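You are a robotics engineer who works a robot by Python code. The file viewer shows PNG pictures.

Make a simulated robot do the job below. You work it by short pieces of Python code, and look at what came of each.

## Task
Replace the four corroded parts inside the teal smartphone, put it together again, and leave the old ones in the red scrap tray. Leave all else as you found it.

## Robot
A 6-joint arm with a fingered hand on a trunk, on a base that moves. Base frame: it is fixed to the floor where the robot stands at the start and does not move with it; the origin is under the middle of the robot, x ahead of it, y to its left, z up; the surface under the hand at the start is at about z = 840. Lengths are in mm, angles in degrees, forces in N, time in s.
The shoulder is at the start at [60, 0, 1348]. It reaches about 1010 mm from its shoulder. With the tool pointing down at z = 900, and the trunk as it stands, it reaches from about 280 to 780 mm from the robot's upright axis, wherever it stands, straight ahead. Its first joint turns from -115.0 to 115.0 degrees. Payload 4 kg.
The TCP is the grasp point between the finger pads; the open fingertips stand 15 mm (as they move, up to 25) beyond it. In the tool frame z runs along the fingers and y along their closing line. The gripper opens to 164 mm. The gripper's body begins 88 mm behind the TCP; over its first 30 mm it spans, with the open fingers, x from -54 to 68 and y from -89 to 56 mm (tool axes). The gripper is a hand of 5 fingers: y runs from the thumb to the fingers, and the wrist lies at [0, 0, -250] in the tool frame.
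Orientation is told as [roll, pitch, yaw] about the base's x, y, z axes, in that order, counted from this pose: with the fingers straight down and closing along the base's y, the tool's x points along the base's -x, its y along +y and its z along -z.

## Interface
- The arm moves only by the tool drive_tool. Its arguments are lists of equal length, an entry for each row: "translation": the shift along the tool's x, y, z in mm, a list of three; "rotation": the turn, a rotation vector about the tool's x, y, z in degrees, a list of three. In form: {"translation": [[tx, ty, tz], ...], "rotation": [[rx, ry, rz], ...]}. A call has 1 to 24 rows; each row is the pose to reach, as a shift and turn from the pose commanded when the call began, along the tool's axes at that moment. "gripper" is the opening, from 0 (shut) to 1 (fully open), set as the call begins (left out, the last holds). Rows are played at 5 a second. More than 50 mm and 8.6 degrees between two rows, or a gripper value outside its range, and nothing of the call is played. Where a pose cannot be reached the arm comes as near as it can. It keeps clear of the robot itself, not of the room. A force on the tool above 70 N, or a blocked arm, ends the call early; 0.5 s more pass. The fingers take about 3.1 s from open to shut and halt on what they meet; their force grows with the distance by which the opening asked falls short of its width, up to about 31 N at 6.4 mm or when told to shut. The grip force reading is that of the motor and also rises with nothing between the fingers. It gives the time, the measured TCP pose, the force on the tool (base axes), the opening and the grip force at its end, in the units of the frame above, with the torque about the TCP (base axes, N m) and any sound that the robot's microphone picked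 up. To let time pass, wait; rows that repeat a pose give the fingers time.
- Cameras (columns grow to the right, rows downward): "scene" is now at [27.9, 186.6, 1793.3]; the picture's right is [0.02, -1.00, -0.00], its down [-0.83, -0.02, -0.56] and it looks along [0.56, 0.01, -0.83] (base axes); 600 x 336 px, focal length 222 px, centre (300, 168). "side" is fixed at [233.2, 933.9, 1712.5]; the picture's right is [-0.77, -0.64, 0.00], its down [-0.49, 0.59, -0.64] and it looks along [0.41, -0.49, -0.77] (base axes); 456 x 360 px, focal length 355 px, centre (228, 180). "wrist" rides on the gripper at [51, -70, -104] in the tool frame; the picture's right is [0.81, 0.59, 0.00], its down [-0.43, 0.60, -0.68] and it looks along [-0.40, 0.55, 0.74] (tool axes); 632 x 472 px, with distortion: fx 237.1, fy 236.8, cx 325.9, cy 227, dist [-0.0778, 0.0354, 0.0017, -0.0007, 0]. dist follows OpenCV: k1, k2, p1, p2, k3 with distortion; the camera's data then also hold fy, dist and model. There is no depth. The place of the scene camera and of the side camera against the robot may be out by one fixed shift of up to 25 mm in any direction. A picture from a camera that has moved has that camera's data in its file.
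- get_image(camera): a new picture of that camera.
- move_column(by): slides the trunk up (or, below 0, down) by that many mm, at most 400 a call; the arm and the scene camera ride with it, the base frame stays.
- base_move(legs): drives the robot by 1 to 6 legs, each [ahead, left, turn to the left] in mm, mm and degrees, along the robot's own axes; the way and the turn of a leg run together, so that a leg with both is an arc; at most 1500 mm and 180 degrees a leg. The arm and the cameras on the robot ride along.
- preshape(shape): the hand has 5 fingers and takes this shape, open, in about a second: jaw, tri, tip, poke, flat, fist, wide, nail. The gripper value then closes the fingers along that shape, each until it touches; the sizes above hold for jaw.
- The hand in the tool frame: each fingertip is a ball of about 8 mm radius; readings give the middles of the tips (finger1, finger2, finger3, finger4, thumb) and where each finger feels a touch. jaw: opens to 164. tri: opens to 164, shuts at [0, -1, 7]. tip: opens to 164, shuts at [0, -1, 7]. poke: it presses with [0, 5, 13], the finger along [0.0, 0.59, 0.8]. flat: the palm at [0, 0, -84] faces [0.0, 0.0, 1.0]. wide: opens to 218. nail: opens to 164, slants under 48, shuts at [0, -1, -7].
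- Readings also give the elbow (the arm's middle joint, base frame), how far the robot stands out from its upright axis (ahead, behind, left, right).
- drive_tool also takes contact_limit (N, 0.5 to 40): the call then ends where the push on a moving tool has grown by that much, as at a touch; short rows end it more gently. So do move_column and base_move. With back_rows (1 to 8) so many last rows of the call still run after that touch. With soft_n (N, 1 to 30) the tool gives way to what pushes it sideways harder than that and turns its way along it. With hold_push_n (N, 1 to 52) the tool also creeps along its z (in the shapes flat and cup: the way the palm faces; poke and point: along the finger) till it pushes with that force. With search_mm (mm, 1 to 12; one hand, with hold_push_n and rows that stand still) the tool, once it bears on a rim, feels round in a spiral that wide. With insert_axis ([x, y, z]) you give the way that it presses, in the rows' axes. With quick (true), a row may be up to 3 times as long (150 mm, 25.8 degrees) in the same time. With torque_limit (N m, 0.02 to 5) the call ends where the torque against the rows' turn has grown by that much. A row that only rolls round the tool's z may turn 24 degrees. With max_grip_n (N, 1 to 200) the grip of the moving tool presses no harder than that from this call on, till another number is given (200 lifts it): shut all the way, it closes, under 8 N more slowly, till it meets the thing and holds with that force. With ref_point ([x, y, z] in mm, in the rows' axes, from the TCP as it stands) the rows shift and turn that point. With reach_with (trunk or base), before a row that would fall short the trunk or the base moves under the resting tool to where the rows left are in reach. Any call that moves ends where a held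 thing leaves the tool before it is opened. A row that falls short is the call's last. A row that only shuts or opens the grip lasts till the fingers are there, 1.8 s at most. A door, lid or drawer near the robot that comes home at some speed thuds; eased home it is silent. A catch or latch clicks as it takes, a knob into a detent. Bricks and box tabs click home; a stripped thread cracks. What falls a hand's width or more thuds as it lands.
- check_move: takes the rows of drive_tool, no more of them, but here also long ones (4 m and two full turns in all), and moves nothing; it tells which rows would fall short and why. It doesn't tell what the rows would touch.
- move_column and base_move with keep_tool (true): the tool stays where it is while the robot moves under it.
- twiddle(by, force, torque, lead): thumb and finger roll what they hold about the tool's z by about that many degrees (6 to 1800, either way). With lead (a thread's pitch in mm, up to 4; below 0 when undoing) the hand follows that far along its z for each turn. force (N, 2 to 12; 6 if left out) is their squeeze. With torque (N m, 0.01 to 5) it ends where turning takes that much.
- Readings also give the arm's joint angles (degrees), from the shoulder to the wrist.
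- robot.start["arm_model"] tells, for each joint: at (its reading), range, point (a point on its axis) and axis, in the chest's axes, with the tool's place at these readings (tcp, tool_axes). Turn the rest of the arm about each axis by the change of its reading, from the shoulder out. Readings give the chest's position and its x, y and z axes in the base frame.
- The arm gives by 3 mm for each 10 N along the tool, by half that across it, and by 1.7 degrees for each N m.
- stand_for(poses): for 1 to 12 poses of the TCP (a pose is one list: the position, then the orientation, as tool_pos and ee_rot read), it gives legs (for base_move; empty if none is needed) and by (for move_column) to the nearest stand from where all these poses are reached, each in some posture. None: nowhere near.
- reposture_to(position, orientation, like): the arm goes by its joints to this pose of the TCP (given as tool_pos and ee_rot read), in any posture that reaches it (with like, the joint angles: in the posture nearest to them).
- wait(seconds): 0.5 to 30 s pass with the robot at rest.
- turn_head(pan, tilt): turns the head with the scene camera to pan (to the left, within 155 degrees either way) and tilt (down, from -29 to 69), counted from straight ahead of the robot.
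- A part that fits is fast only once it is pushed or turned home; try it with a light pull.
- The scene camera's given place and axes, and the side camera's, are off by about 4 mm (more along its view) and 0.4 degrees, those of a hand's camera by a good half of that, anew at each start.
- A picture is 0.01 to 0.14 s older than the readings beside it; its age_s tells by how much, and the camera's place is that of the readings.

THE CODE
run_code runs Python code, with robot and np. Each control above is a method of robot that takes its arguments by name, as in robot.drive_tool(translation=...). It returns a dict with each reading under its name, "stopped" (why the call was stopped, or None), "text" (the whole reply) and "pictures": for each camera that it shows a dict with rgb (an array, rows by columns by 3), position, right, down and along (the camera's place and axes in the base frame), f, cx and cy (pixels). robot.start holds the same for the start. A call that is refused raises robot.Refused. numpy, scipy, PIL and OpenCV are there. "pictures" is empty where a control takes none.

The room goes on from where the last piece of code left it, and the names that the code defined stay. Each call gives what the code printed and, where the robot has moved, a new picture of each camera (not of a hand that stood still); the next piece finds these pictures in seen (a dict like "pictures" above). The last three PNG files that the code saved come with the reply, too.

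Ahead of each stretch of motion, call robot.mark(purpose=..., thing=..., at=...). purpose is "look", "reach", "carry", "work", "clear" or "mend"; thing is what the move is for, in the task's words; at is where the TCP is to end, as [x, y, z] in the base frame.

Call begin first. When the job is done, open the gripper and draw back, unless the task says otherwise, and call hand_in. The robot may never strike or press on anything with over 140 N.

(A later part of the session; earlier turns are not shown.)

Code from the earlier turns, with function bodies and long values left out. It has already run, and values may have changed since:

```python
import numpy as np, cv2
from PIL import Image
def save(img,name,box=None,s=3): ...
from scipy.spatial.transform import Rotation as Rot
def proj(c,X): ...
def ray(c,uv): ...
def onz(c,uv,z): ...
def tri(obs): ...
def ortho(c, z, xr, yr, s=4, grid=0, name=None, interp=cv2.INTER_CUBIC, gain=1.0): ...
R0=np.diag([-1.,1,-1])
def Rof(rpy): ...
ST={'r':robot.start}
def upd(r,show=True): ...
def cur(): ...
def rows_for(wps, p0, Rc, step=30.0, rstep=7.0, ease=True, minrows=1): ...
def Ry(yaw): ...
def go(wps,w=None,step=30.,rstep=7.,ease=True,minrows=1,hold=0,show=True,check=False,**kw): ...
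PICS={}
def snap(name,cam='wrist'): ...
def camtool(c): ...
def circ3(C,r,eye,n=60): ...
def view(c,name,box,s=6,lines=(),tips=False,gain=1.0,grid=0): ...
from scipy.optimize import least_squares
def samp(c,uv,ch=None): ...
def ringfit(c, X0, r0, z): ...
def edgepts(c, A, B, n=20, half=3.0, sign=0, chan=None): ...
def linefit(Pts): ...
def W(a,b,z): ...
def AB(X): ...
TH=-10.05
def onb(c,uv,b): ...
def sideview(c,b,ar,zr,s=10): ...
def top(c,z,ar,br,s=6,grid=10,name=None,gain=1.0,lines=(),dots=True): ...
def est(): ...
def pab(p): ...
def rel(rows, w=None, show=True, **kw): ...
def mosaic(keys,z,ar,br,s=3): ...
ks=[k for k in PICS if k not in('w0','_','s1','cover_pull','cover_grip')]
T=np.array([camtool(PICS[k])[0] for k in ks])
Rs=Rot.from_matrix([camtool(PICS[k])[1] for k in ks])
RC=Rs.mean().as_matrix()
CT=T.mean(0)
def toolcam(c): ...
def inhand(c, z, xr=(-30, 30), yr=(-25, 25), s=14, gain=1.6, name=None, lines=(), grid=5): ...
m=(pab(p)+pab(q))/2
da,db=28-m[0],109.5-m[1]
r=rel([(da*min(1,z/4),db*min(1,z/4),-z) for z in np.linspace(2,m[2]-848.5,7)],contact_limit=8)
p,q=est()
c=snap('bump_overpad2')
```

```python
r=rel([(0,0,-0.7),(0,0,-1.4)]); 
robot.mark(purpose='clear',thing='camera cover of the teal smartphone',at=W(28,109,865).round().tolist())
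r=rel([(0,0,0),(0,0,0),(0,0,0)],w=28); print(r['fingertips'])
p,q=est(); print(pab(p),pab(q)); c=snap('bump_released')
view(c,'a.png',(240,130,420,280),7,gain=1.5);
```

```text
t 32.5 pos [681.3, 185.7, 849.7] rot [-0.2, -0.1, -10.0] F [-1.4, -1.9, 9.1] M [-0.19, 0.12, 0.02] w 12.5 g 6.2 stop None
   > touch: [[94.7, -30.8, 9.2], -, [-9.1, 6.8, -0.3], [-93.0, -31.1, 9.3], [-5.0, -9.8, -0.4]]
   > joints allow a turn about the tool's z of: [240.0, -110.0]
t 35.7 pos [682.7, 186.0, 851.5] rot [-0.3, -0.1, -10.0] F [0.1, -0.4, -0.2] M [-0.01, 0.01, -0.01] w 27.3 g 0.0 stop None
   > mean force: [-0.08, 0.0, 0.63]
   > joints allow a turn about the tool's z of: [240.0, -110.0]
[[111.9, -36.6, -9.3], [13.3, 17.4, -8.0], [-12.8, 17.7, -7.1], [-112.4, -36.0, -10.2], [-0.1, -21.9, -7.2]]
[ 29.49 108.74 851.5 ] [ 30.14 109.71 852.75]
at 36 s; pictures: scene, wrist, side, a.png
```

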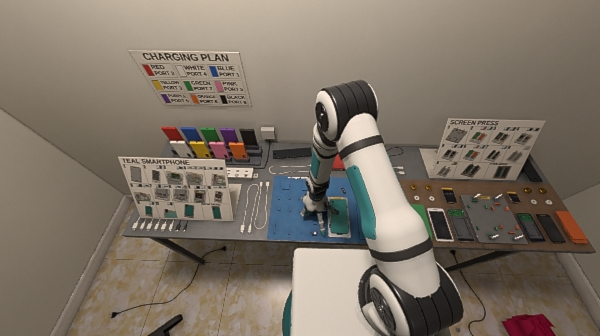

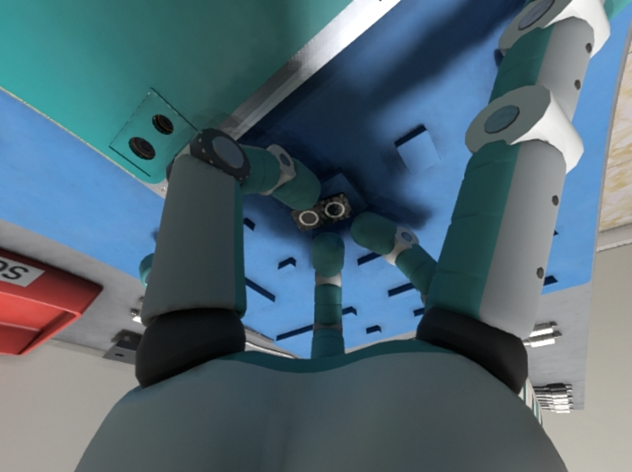

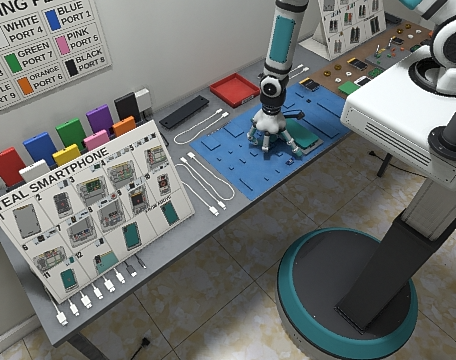

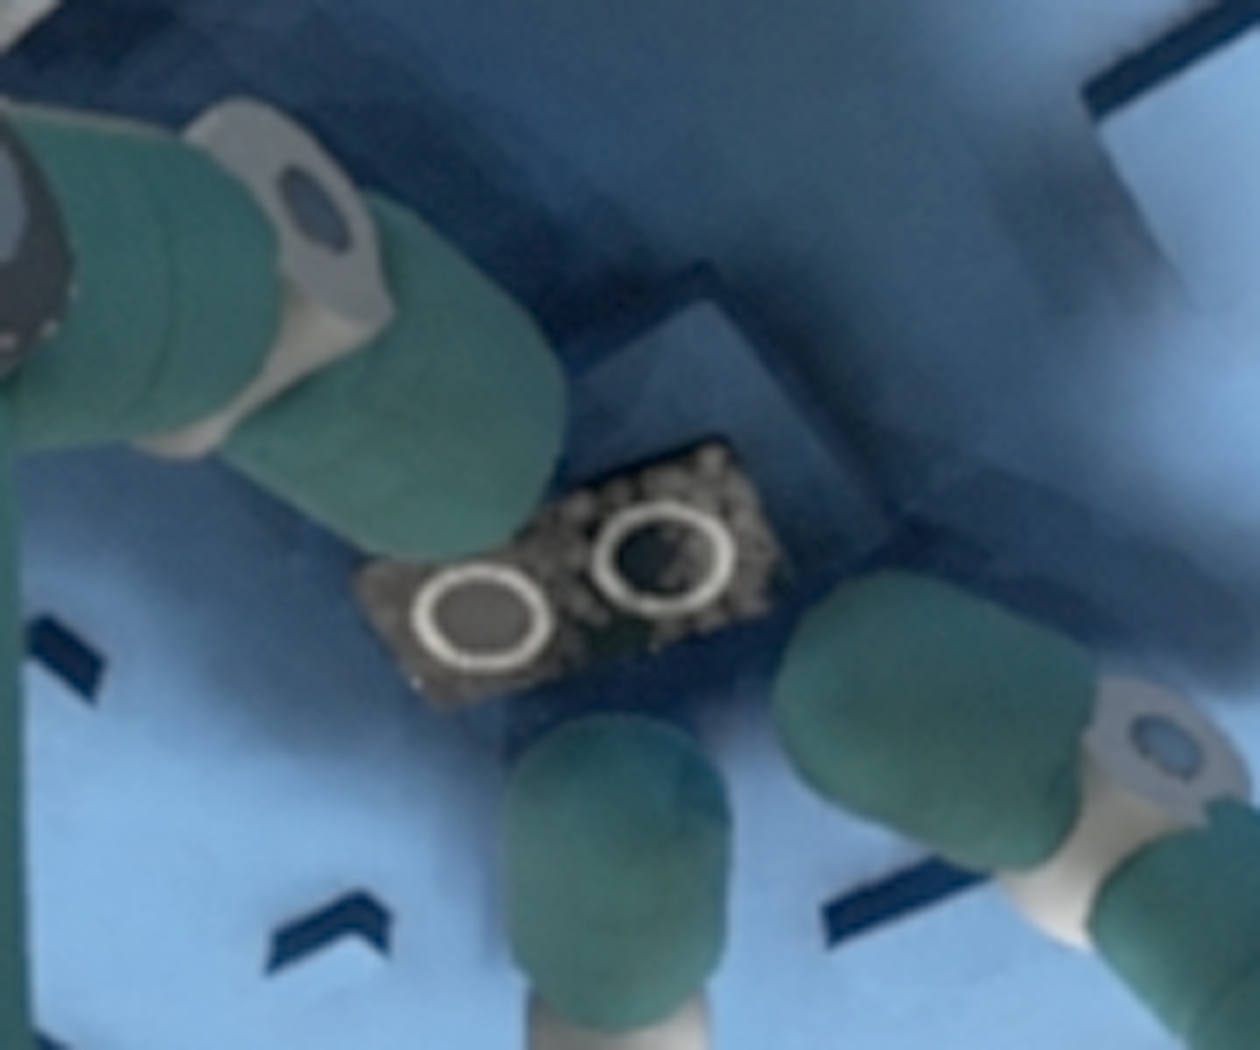

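```python
def mm():
    p,q=est(); return (pab(p)+pab(q))/2
def goab(wps,**kw):
    # waypoints (a,b,z,yaw relative to the phone); corrects for the reading's noise with the camera's reading
    p,q=est(); off=(p-q)/2
    return go([(W(*w[:3])+off,TH+w[3]) for w in wps],**kw)
def rep(name=None):
    m=mm(); print('at',m.round(2),'yaw',round(ST['r']['ee_rot'][2]-TH,2),'tips',ST['r']['fingertips'])
    if name: return snap(name)
r=rel([(0,0,4),(0,0,12)])
robot.mark(purpose='reach',thing='back cover of the teal smartphone',at=W(0,4.5,869).round().tolist())
r=goab([(27,100,892,0),(10,40,903,0),(0,4.5,892,0)],w=94,step=18,max_grip_n=200)
c=rep('cover_above2')
m=mm(); d=np.array([0,4.5,869.0])-m
r=rel([(d[0]*min(1,f*2),d[1]*min(1,f*2),d[2]*f) for f in (.2,.4,.6,.75,.87,.95,1)],contact_limit=3)
c=rep('cover_down2')
view(c,'a.png',(130,0,520,330),3.5,tips=True,gain=1.3);
top(PICS['bump_released'],866,(25,85),(0,50),16,5,'b.png',gain=1.3);
```

```text
t 36.6 pos [681.2, 188.4, 859.4] rot [-0.3, -0.1, -10.0] F [0.0, -0.3, -0.5] M [0.0, -0.02, 0.0] w 27.3 g 0.0 stop None
   > joints allow a turn about the tool's z of: [240.0, -110.0]
t 39.0 pos [635.2, 86.2, 893.7] rot [0.0, 0.1, -9.9] F [0.4, 0.5, 0.1] M [0.04, -0.01, -0.02] w 93.9 g 0.1 stop None
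   > joints allow a turn about the tool's z of: [360.0, -130.0]
at [ -0.06   2.02 892.72] yaw 0.15 tips [[112.0, -35.9, -9.5], [31.3, 45.0, 7.6], [-31.5, 44.4, 6.8], [-112.4, -36.0, -10.2], [-0.6, -55.0, 6.3]]
t 41.3 pos [636.2, 88.3, 869.6] rot [-0.1, 0.1, -10.0] F [0.0, -0.1, 0.5] M [0.01, 0.01, 0.0] w 94.3 g 0.0 stop stopped in row 7: the force on the tool changed by as much as was asked; the commanded pose now lies on the row's line, as far along as the tool got
   > joints allow a turn about the tool's z of: [330.0, -200.0]
   > stopped in row 7: the force on the tool changed by as much as was asked; the commanded pose now lies on the row's line, as far along as the tool got
at [  0.7    4.25 869.66] yaw 0.05 tips [[112.0, -35.9, -9.5], [32.5, 44.7, 7.1], [-32.1, 45.1, 6.4], [-112.4, -36.0, -10.2], [-0.6, -55.0, 6.3]]
at 41 s; pictures: scene, wrist, side, a.png, b.png
```

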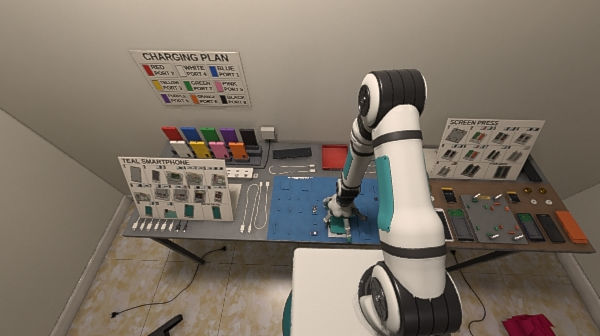

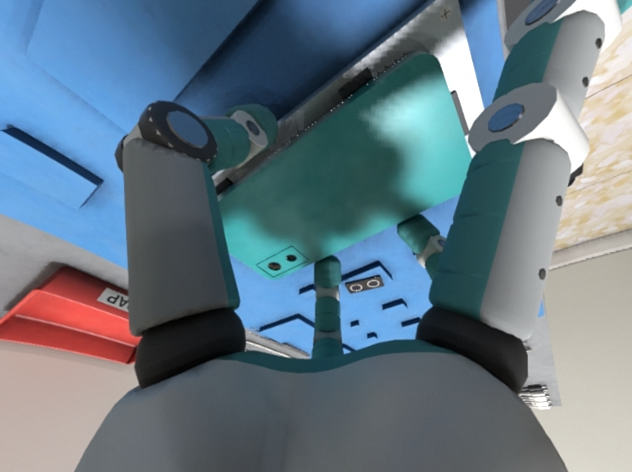

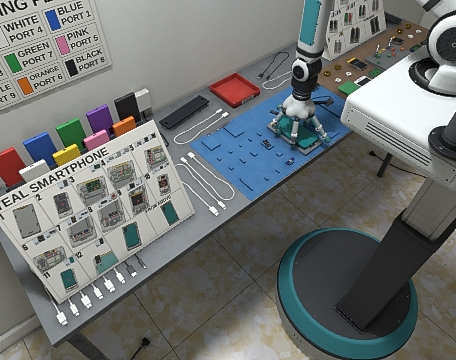

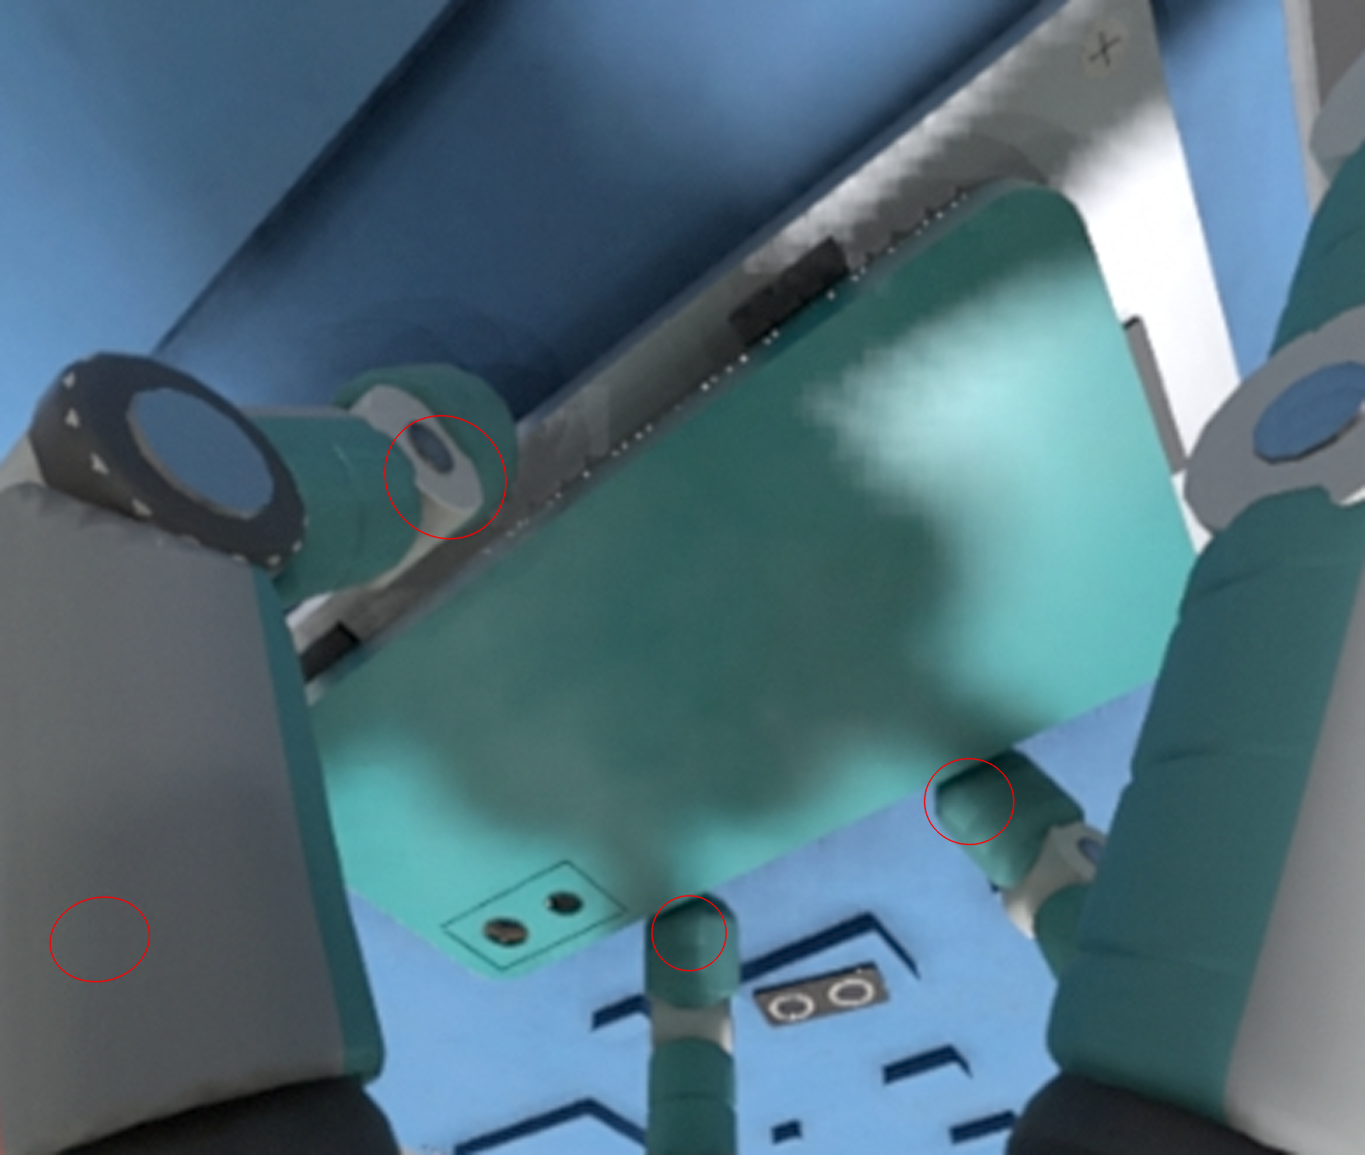

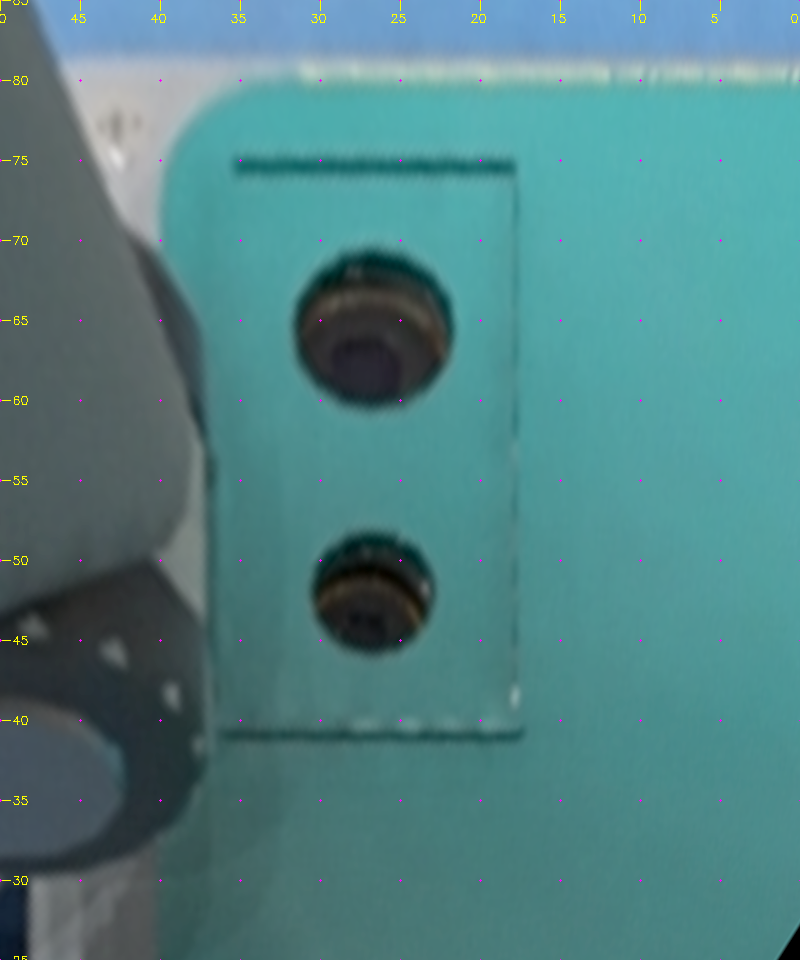

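```python
r=rel([(0,0,0)],w=0,max_grip_n=25)
c=rep('cover_grip2')
robot.mark(purpose='work',thing='back cover of the teal smartphone',at=W(0,4,880).round().tolist())
r=rel([(0,0,z) for z in (0.7,1.4,2.1,2.8)],contact_limit=14)
c=rep('cover_pull2')
view(c,'a.png',(130,0,520,330),3.5,tips=True,gain=1.3);
```

```text
t 42.8 pos [636.0, 88.5, 869.1] rot [-0.1, 0.1, -10.0] F [1.2, -1.3, 1.1] M [-0.03, 0.0, 0.01] w 78.7 g 25.0 stop None
   > mean force: [0.22, -0.03, 0.36]
   > touch: [-, [26.2, 34.3, 5.6], [-25.3, 33.7, 6.7], -, [-0.2, -42.8, 6.4]]
   > joints allow a turn about the tool's z of: [330.0, -200.0]
at [  0.46   4.41 869.16] yaw 0.05 tips [[102.3, -32.4, -1.5], [26.4, 39.2, 5.2], [-25.7, 38.9, 6.2], [-98.1, -32.2, 1.0], [0.8, -45.7, 6.4]]
t 43.9 pos [635.7, 88.3, 870.7] rot [-0.1, 0.2, -9.9] F [1.5, -2.1, -7.4] M [-0.02, 0.01, 0.04] w 78.5 g 25.1 stop None
   > touch: [-, [26.4, 32.8, 6.6], [-26.3, 33.1, 6.1], -, [0.2, -43.1, 6.3]]
   > joints allow a turn about the tool's z of: [360.0, -250.0]
at [  0.87   5.32 870.82] yaw 0.15 tips [[97.9, -32.0, 1.7], [27.5, 39.0, 6.1], [-27.1, 38.4, 5.6], [-94.7, -30.8, 3.1], [0.0, -47.5, 5.6]]
at 44 s; pictures: scene, wrist, side, a.png
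```

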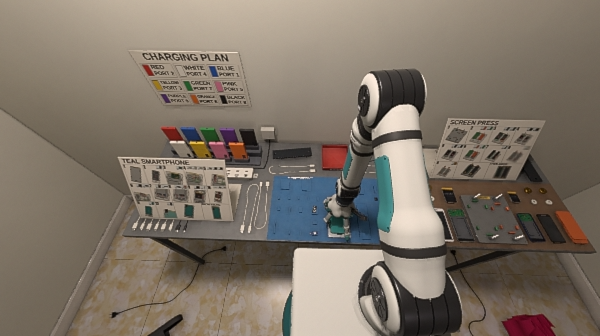

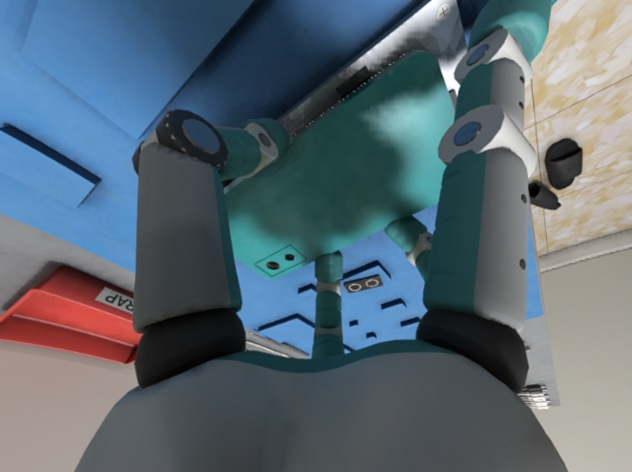

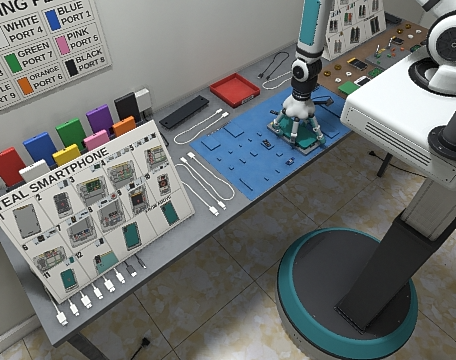

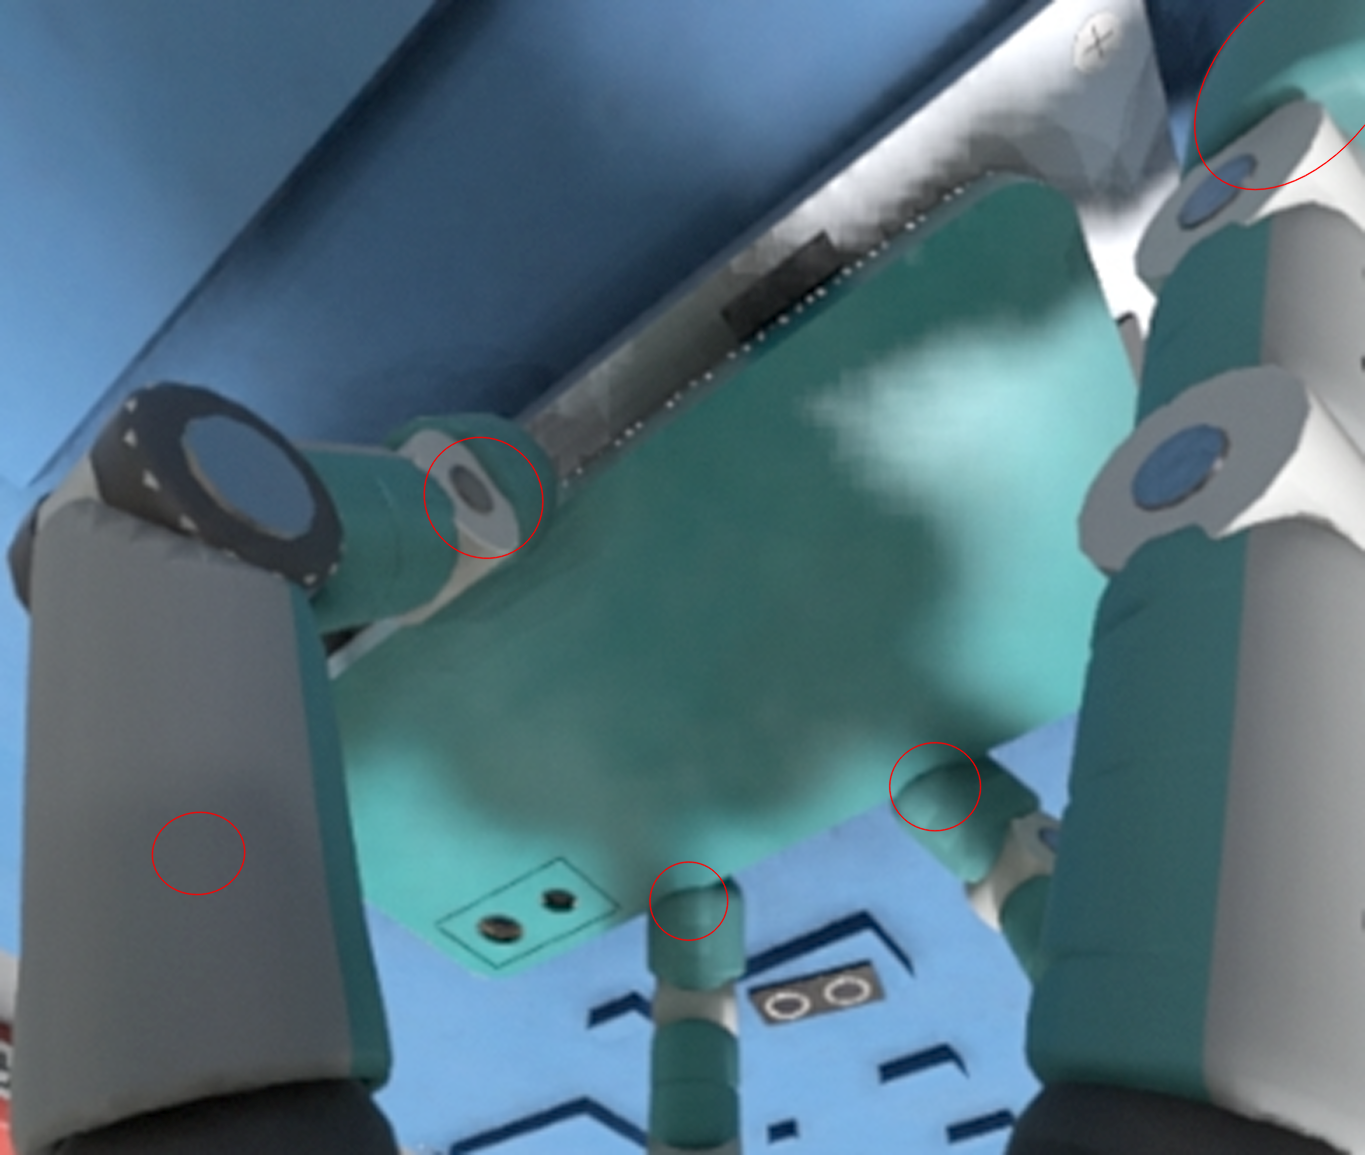

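```python
def track(c1,c2,uv,h=8):
    g1=c1['rgb'].astype(np.float32).mean(2); g2=c2['rgb'].astype(np.float32).mean(2)
    p=np.array(uv,np.float32).reshape(-1,1,2)-.5
    q,st,er=cv2.calcOpticalFlowPyrLK(g1.astype(np.uint8),g2.astype(np.uint8),p,None,winSize=(2*h+1,2*h+1),maxLevel=1,criteria=(3,50,0.001))
    return q.reshape(-1,2)+.5
def posefit(c,X,uv,prior=True,sp=1.0,sr=0.15,spx=0.3):
    X=np.asarray(X,float); uv=np.asarray(uv,float)
    def mk(p):
        d=dict(c); Rd=Rot.from_rotvec(np.radians(p[3:])).as_matrix()
        piv=c['position']
        d['position']=c['position']+p[:3]
        for k in('right','down','along'): d[k]=Rd@c[k]
        return d
    def f(p): return np.r_[(proj(mk(p),X)-uv).ravel()/spx,p[:3]/sp,p[3:]/sr]
    o=least_squares(f,np.zeros(6),loss='soft_l1'); d=mk(o.x)
    return d,o.x,proj(d,X)-uv
def tcp_of(c):
    Rc=np.stack([c['right'],c['down'],c['along']],1); R=Rc@RC.T; p=c['position']-R@CT
    e=Rot.from_matrix(R@R0).as_euler('xyz',degrees=True); return pab(p),np.r_[e[:2],e[2]-TH].round(2)
a=PICS['cover_down2']
uv=np.array([[445,14],[274.5,266],[291.5,258],[292,246],[257,265],[356,287],[374,283.5],[97,186],[6,131],[379,262],[302,291],[299,314],[365,70],[112,298]],float)
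zs=[854,865,865,866.5,866.5,849,849,847,847,847,847,847,856,853]
X=np.array([onz(a,u,z)[0] for u,z in zip(uv,zs)])
print(tcp_of(a))
for k in ['cover_grip2','cover_pull2']:
    q=track(a,PICS[k],uv); d,x,e=posefit(PICS[k],X,q,sp=3); print(k,tcp_of(PICS[k]),tcp_of(d),np.abs(e).max(1).round(1))
```

```text
(array([  0.69,   3.99, 869.69]), array([-0.13,  0.08,  0.03]))
cover_grip2 (array([  0.41,   4.17, 869.17]), array([-0.13,  0.1 ,  0.04])) (array([  0.35,   4.11, 869.01]), array([-0.06,  0.06,  0.1 ])) [6.6 0.2 0.2 1.1 0.8 0.1 0.2 0.3 0.1 0.2 0.3 0.2 0.2 0.2]
cover_pull2 (array([  1.77,   6.28, 871.06]), array([-0.14, -0.02,  0.23])) (array([ -0.31,   4.55, 870.46]), array([-0.05,  0.23,  0.24])) [26.6  0.1  0.1  0.6  0.1  0.6  0.5  0.3  0.8  0.7  0.6  0.4  0.3  0.3]
at 44 s; pictures: none, as the robot has not moved
```

```python
r=rel([(0,0,z) for z in (1.3,2.6,4,6,9)],contact_limit=12)
c=rep('cover_pull3')
view(c,'a.png',(130,0,520,330),3.5,tips=True,gain=1.3);
```

```text
t 45.5 pos [636.5, 88.9, 881.7] rot [0.0, 0.1, -10.0] F [0.0, -0.1, 0.3] M [-0.02, -0.01, 0.0] w 79.2 g 24.9 stop None
   > touch: [-, [26.8, 33.0, 5.4], [-27.0, 32.6, 6.2], -, [0.5, -42.9, 5.9]]
   > joints allow a turn about the tool's z of: [360.0, -250.0]
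   > heard: pop
at [  0.94   4.38 881.47] yaw 0.05 tips [[98.3, -32.5, 0.4], [27.0, 38.3, 6.1], [-27.1, 38.4, 5.6], [-94.7, -30.8, 3.1], [-0.2, -47.9, 6.1]]
at 46 s; pictures: scene, wrist, side, a.png
```

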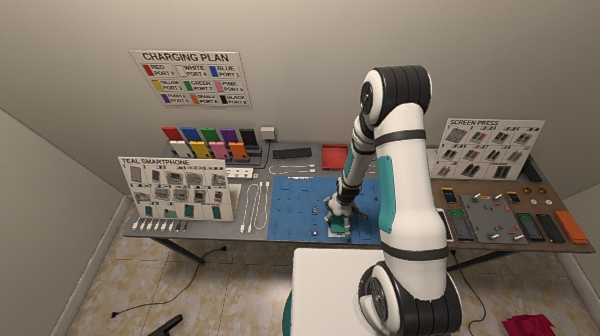

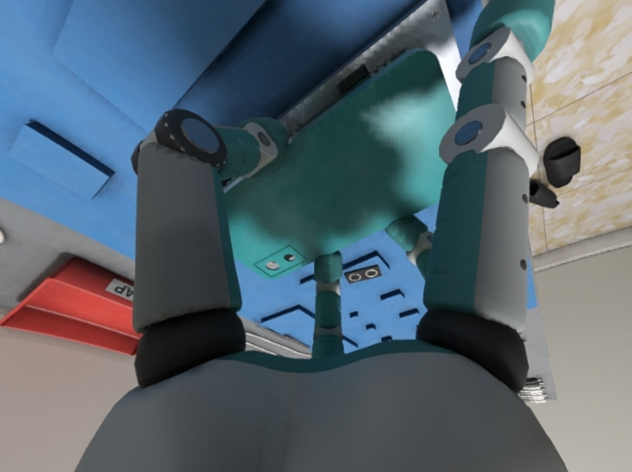

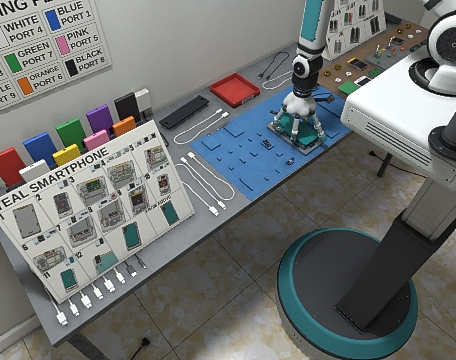

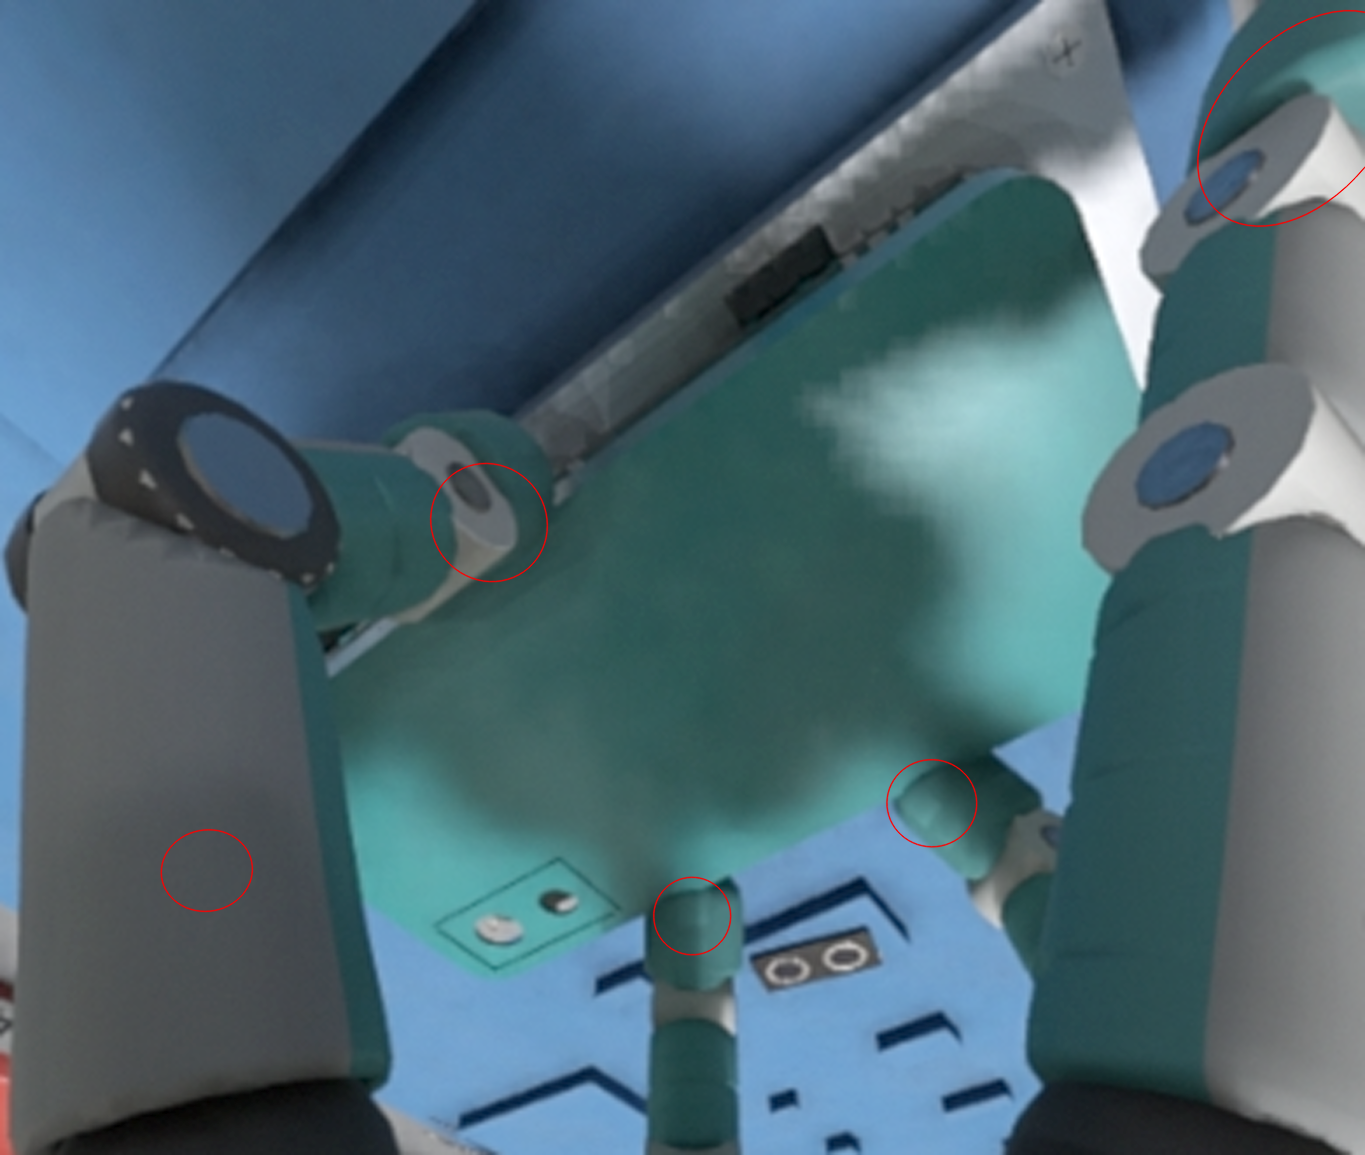

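```python
Image.fromarray(np.hstack([top(PICS[k],846.5,(-110,170),(-310,-60),3,10,dots=False) for k in ('w1','w2')])).save('a.png')
Image.fromarray(np.hstack([top(PICS[k],846.5,(-110,170),(-310,-60),3,10,dots=False) for k in ('w0','cover_above2')])).save('b.png')
```

```text
at 46 s; pictures: a.png, b.png
```

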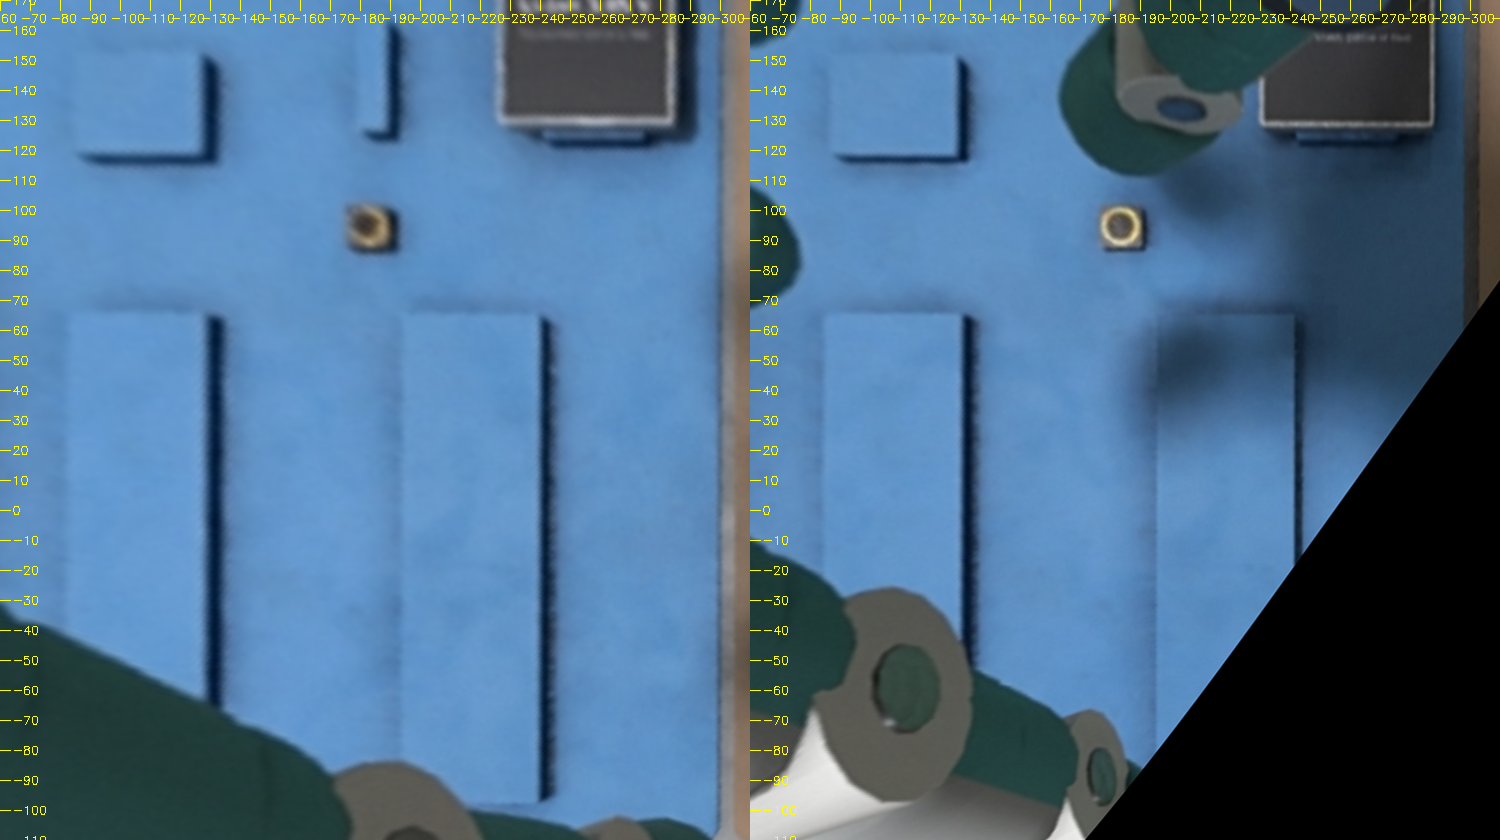

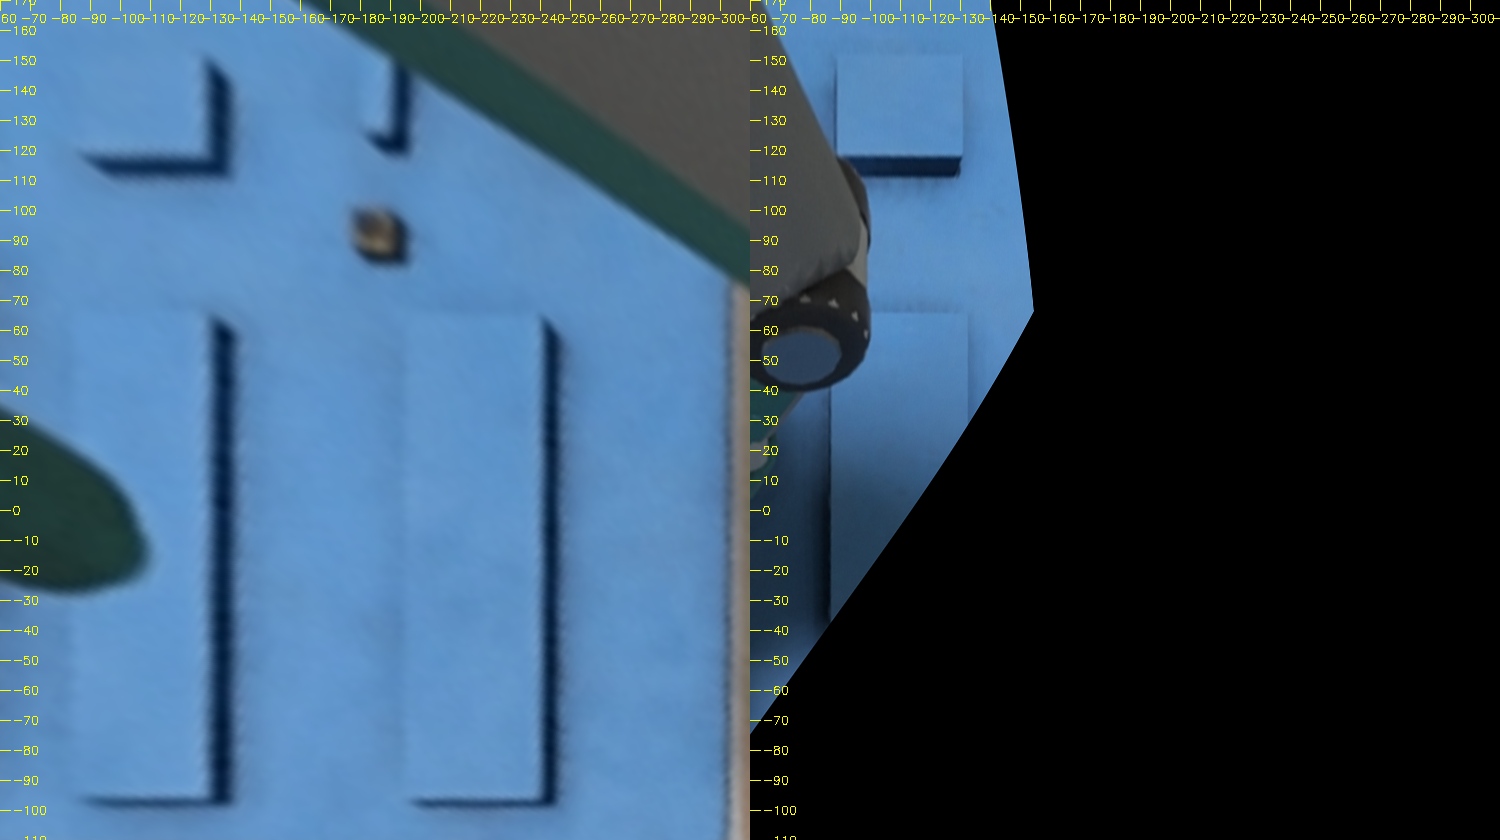

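```python
robot.mark(purpose='carry',thing='back cover of the teal smartphone',at=W(-15,-213.7,859).round().tolist())
r=goab([(0.5,4,895,0),(-3,-25,905,0),(-13,-185,900,0),(-15,-213.7,885,0),(-15,-213.7,870,0)],step=25,max_grip_n=15)
c=rep('cover_overpad')
view(c,'a.png',(130,0,520,330),3.5,gain=1.3);
top(c,847,(-120,100),(-300,-150),5,10,'b.png',gain=1.3);
```

```text
t 48.6 pos [580.2, -122.0, 868.7] rot [0.0, 0.2, -10.0] F [-0.2, -0.8, -0.7] M [0.01, 0.0, 0.0] w 79.5 g 14.6 stop None
   > touch: [-, [28.5, 31.6, 7.4], [-28.0, 30.7, 7.6], -, [0.9, -44.3, 6.8]]
   > joints allow a turn about the tool's z of: [310.0, -60.0]
at [ -17.4  -212.12  868.78] yaw 0.05 tips [[98.3, -32.5, 0.4], [27.8, 36.1, 5.7], [-28.9, 36.7, 6.8], [-94.7, -30.8, 3.1], [0.8, -49.0, 6.0]]
at 49 s; pictures: scene, wrist, side, a.png, b.png
```

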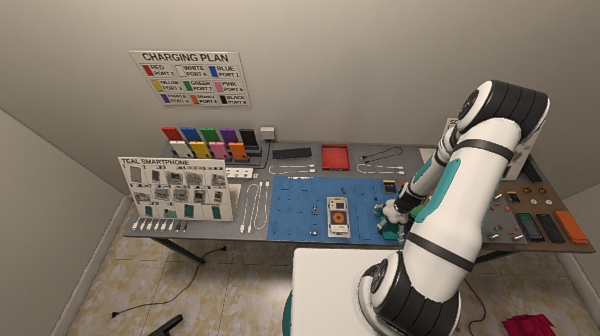

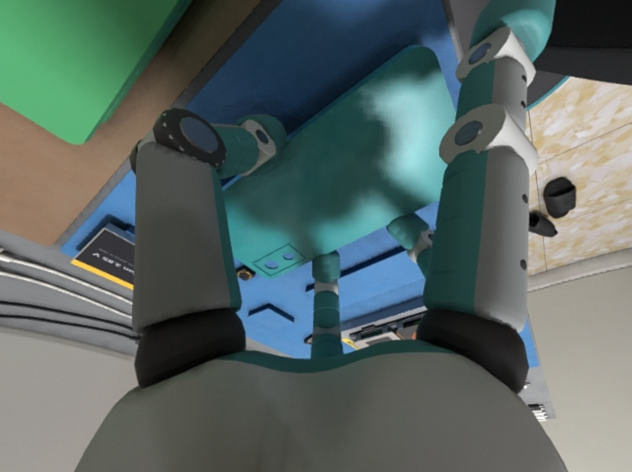

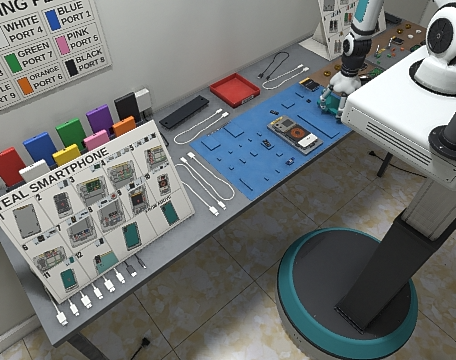

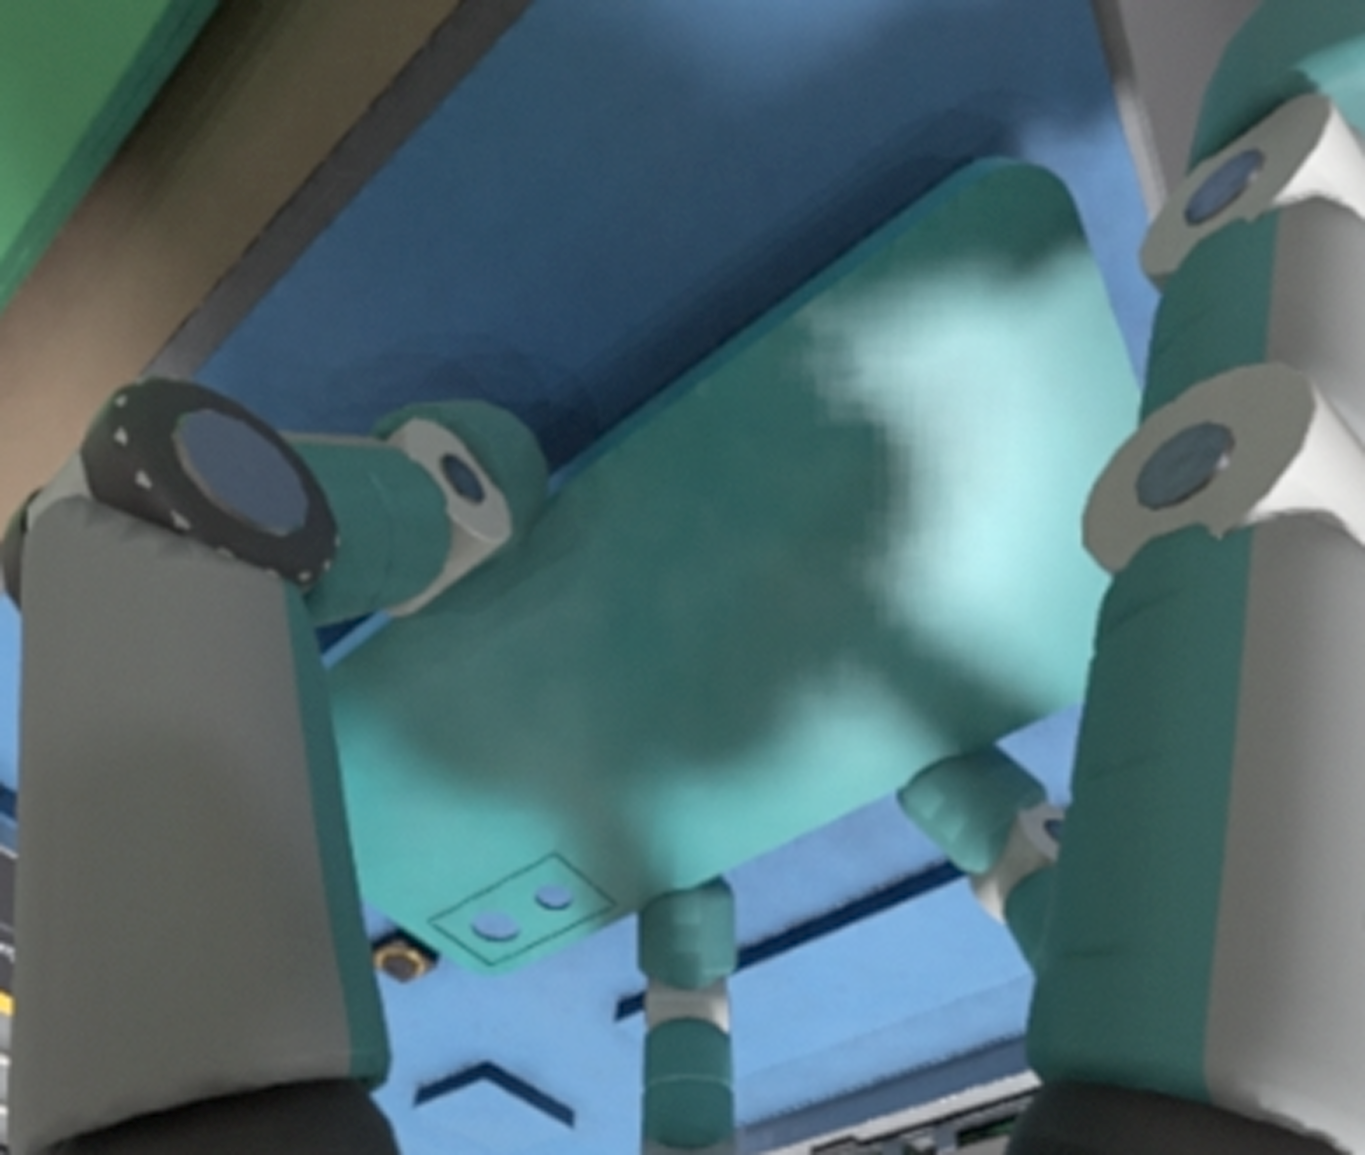

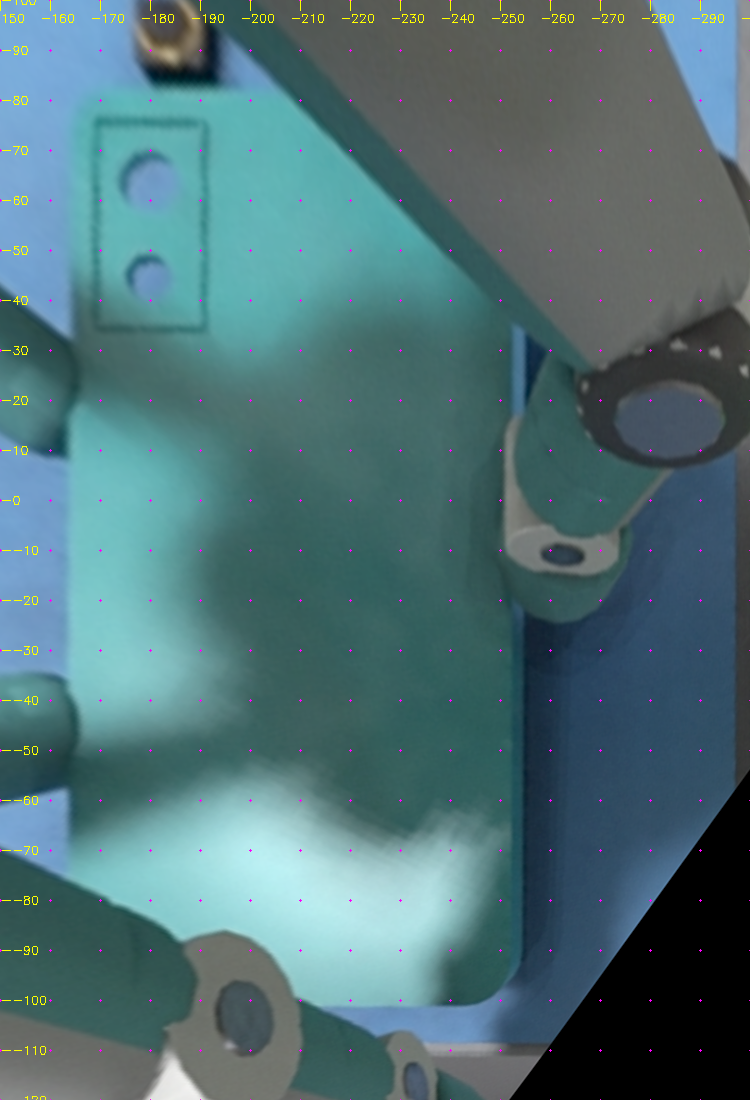

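```python
r=rel([(1.2,0.2,-3),(2.4,0.5,-6)]+[(2.4,0.5,-z) for z in (7.5,8.5,9.5,10.5,11.5,12.5,13.5)],contact_limit=2.5)
c=rep('cover_onpad')
view(c,'a.png',(130,0,520,330),3.5,gain=1.3);
```

```text
t 50.4 pos [584.9, -122.2, 861.9] rot [-0.1, 0.1, -10.0] F [0.4, -0.1, 0.4] M [-0.06, -0.01, 0.02] w 79.6 g 15.0 stop stopped in row 6: the force on the tool changed by as much as was asked; the commanded pose now lies on the row's line, as far along as the tool got
   > touch: [-, [29.2, 32.1, 7.3], [-28.2, 30.6, 6.5], -, [0.3, -44.6, 7.0]]
   > joints allow a turn about the tool's z of: [310.0, -70.0]
   > stopped in row 6: the force on the tool changed by as much as was asked; the commanded pose now lies on the row's line, as far along as the tool got
at [ -13.5  -212.5   862.21] yaw 0.05 tips [[98.3, -32.5, 0.4], [28.7, 37.6, 6.0], [-28.9, 36.7, 6.8], [-94.7, -30.8, 3.1], [0.8, -49.0, 6.0]]
at 50 s; pictures: scene, wrist, side, a.png
```

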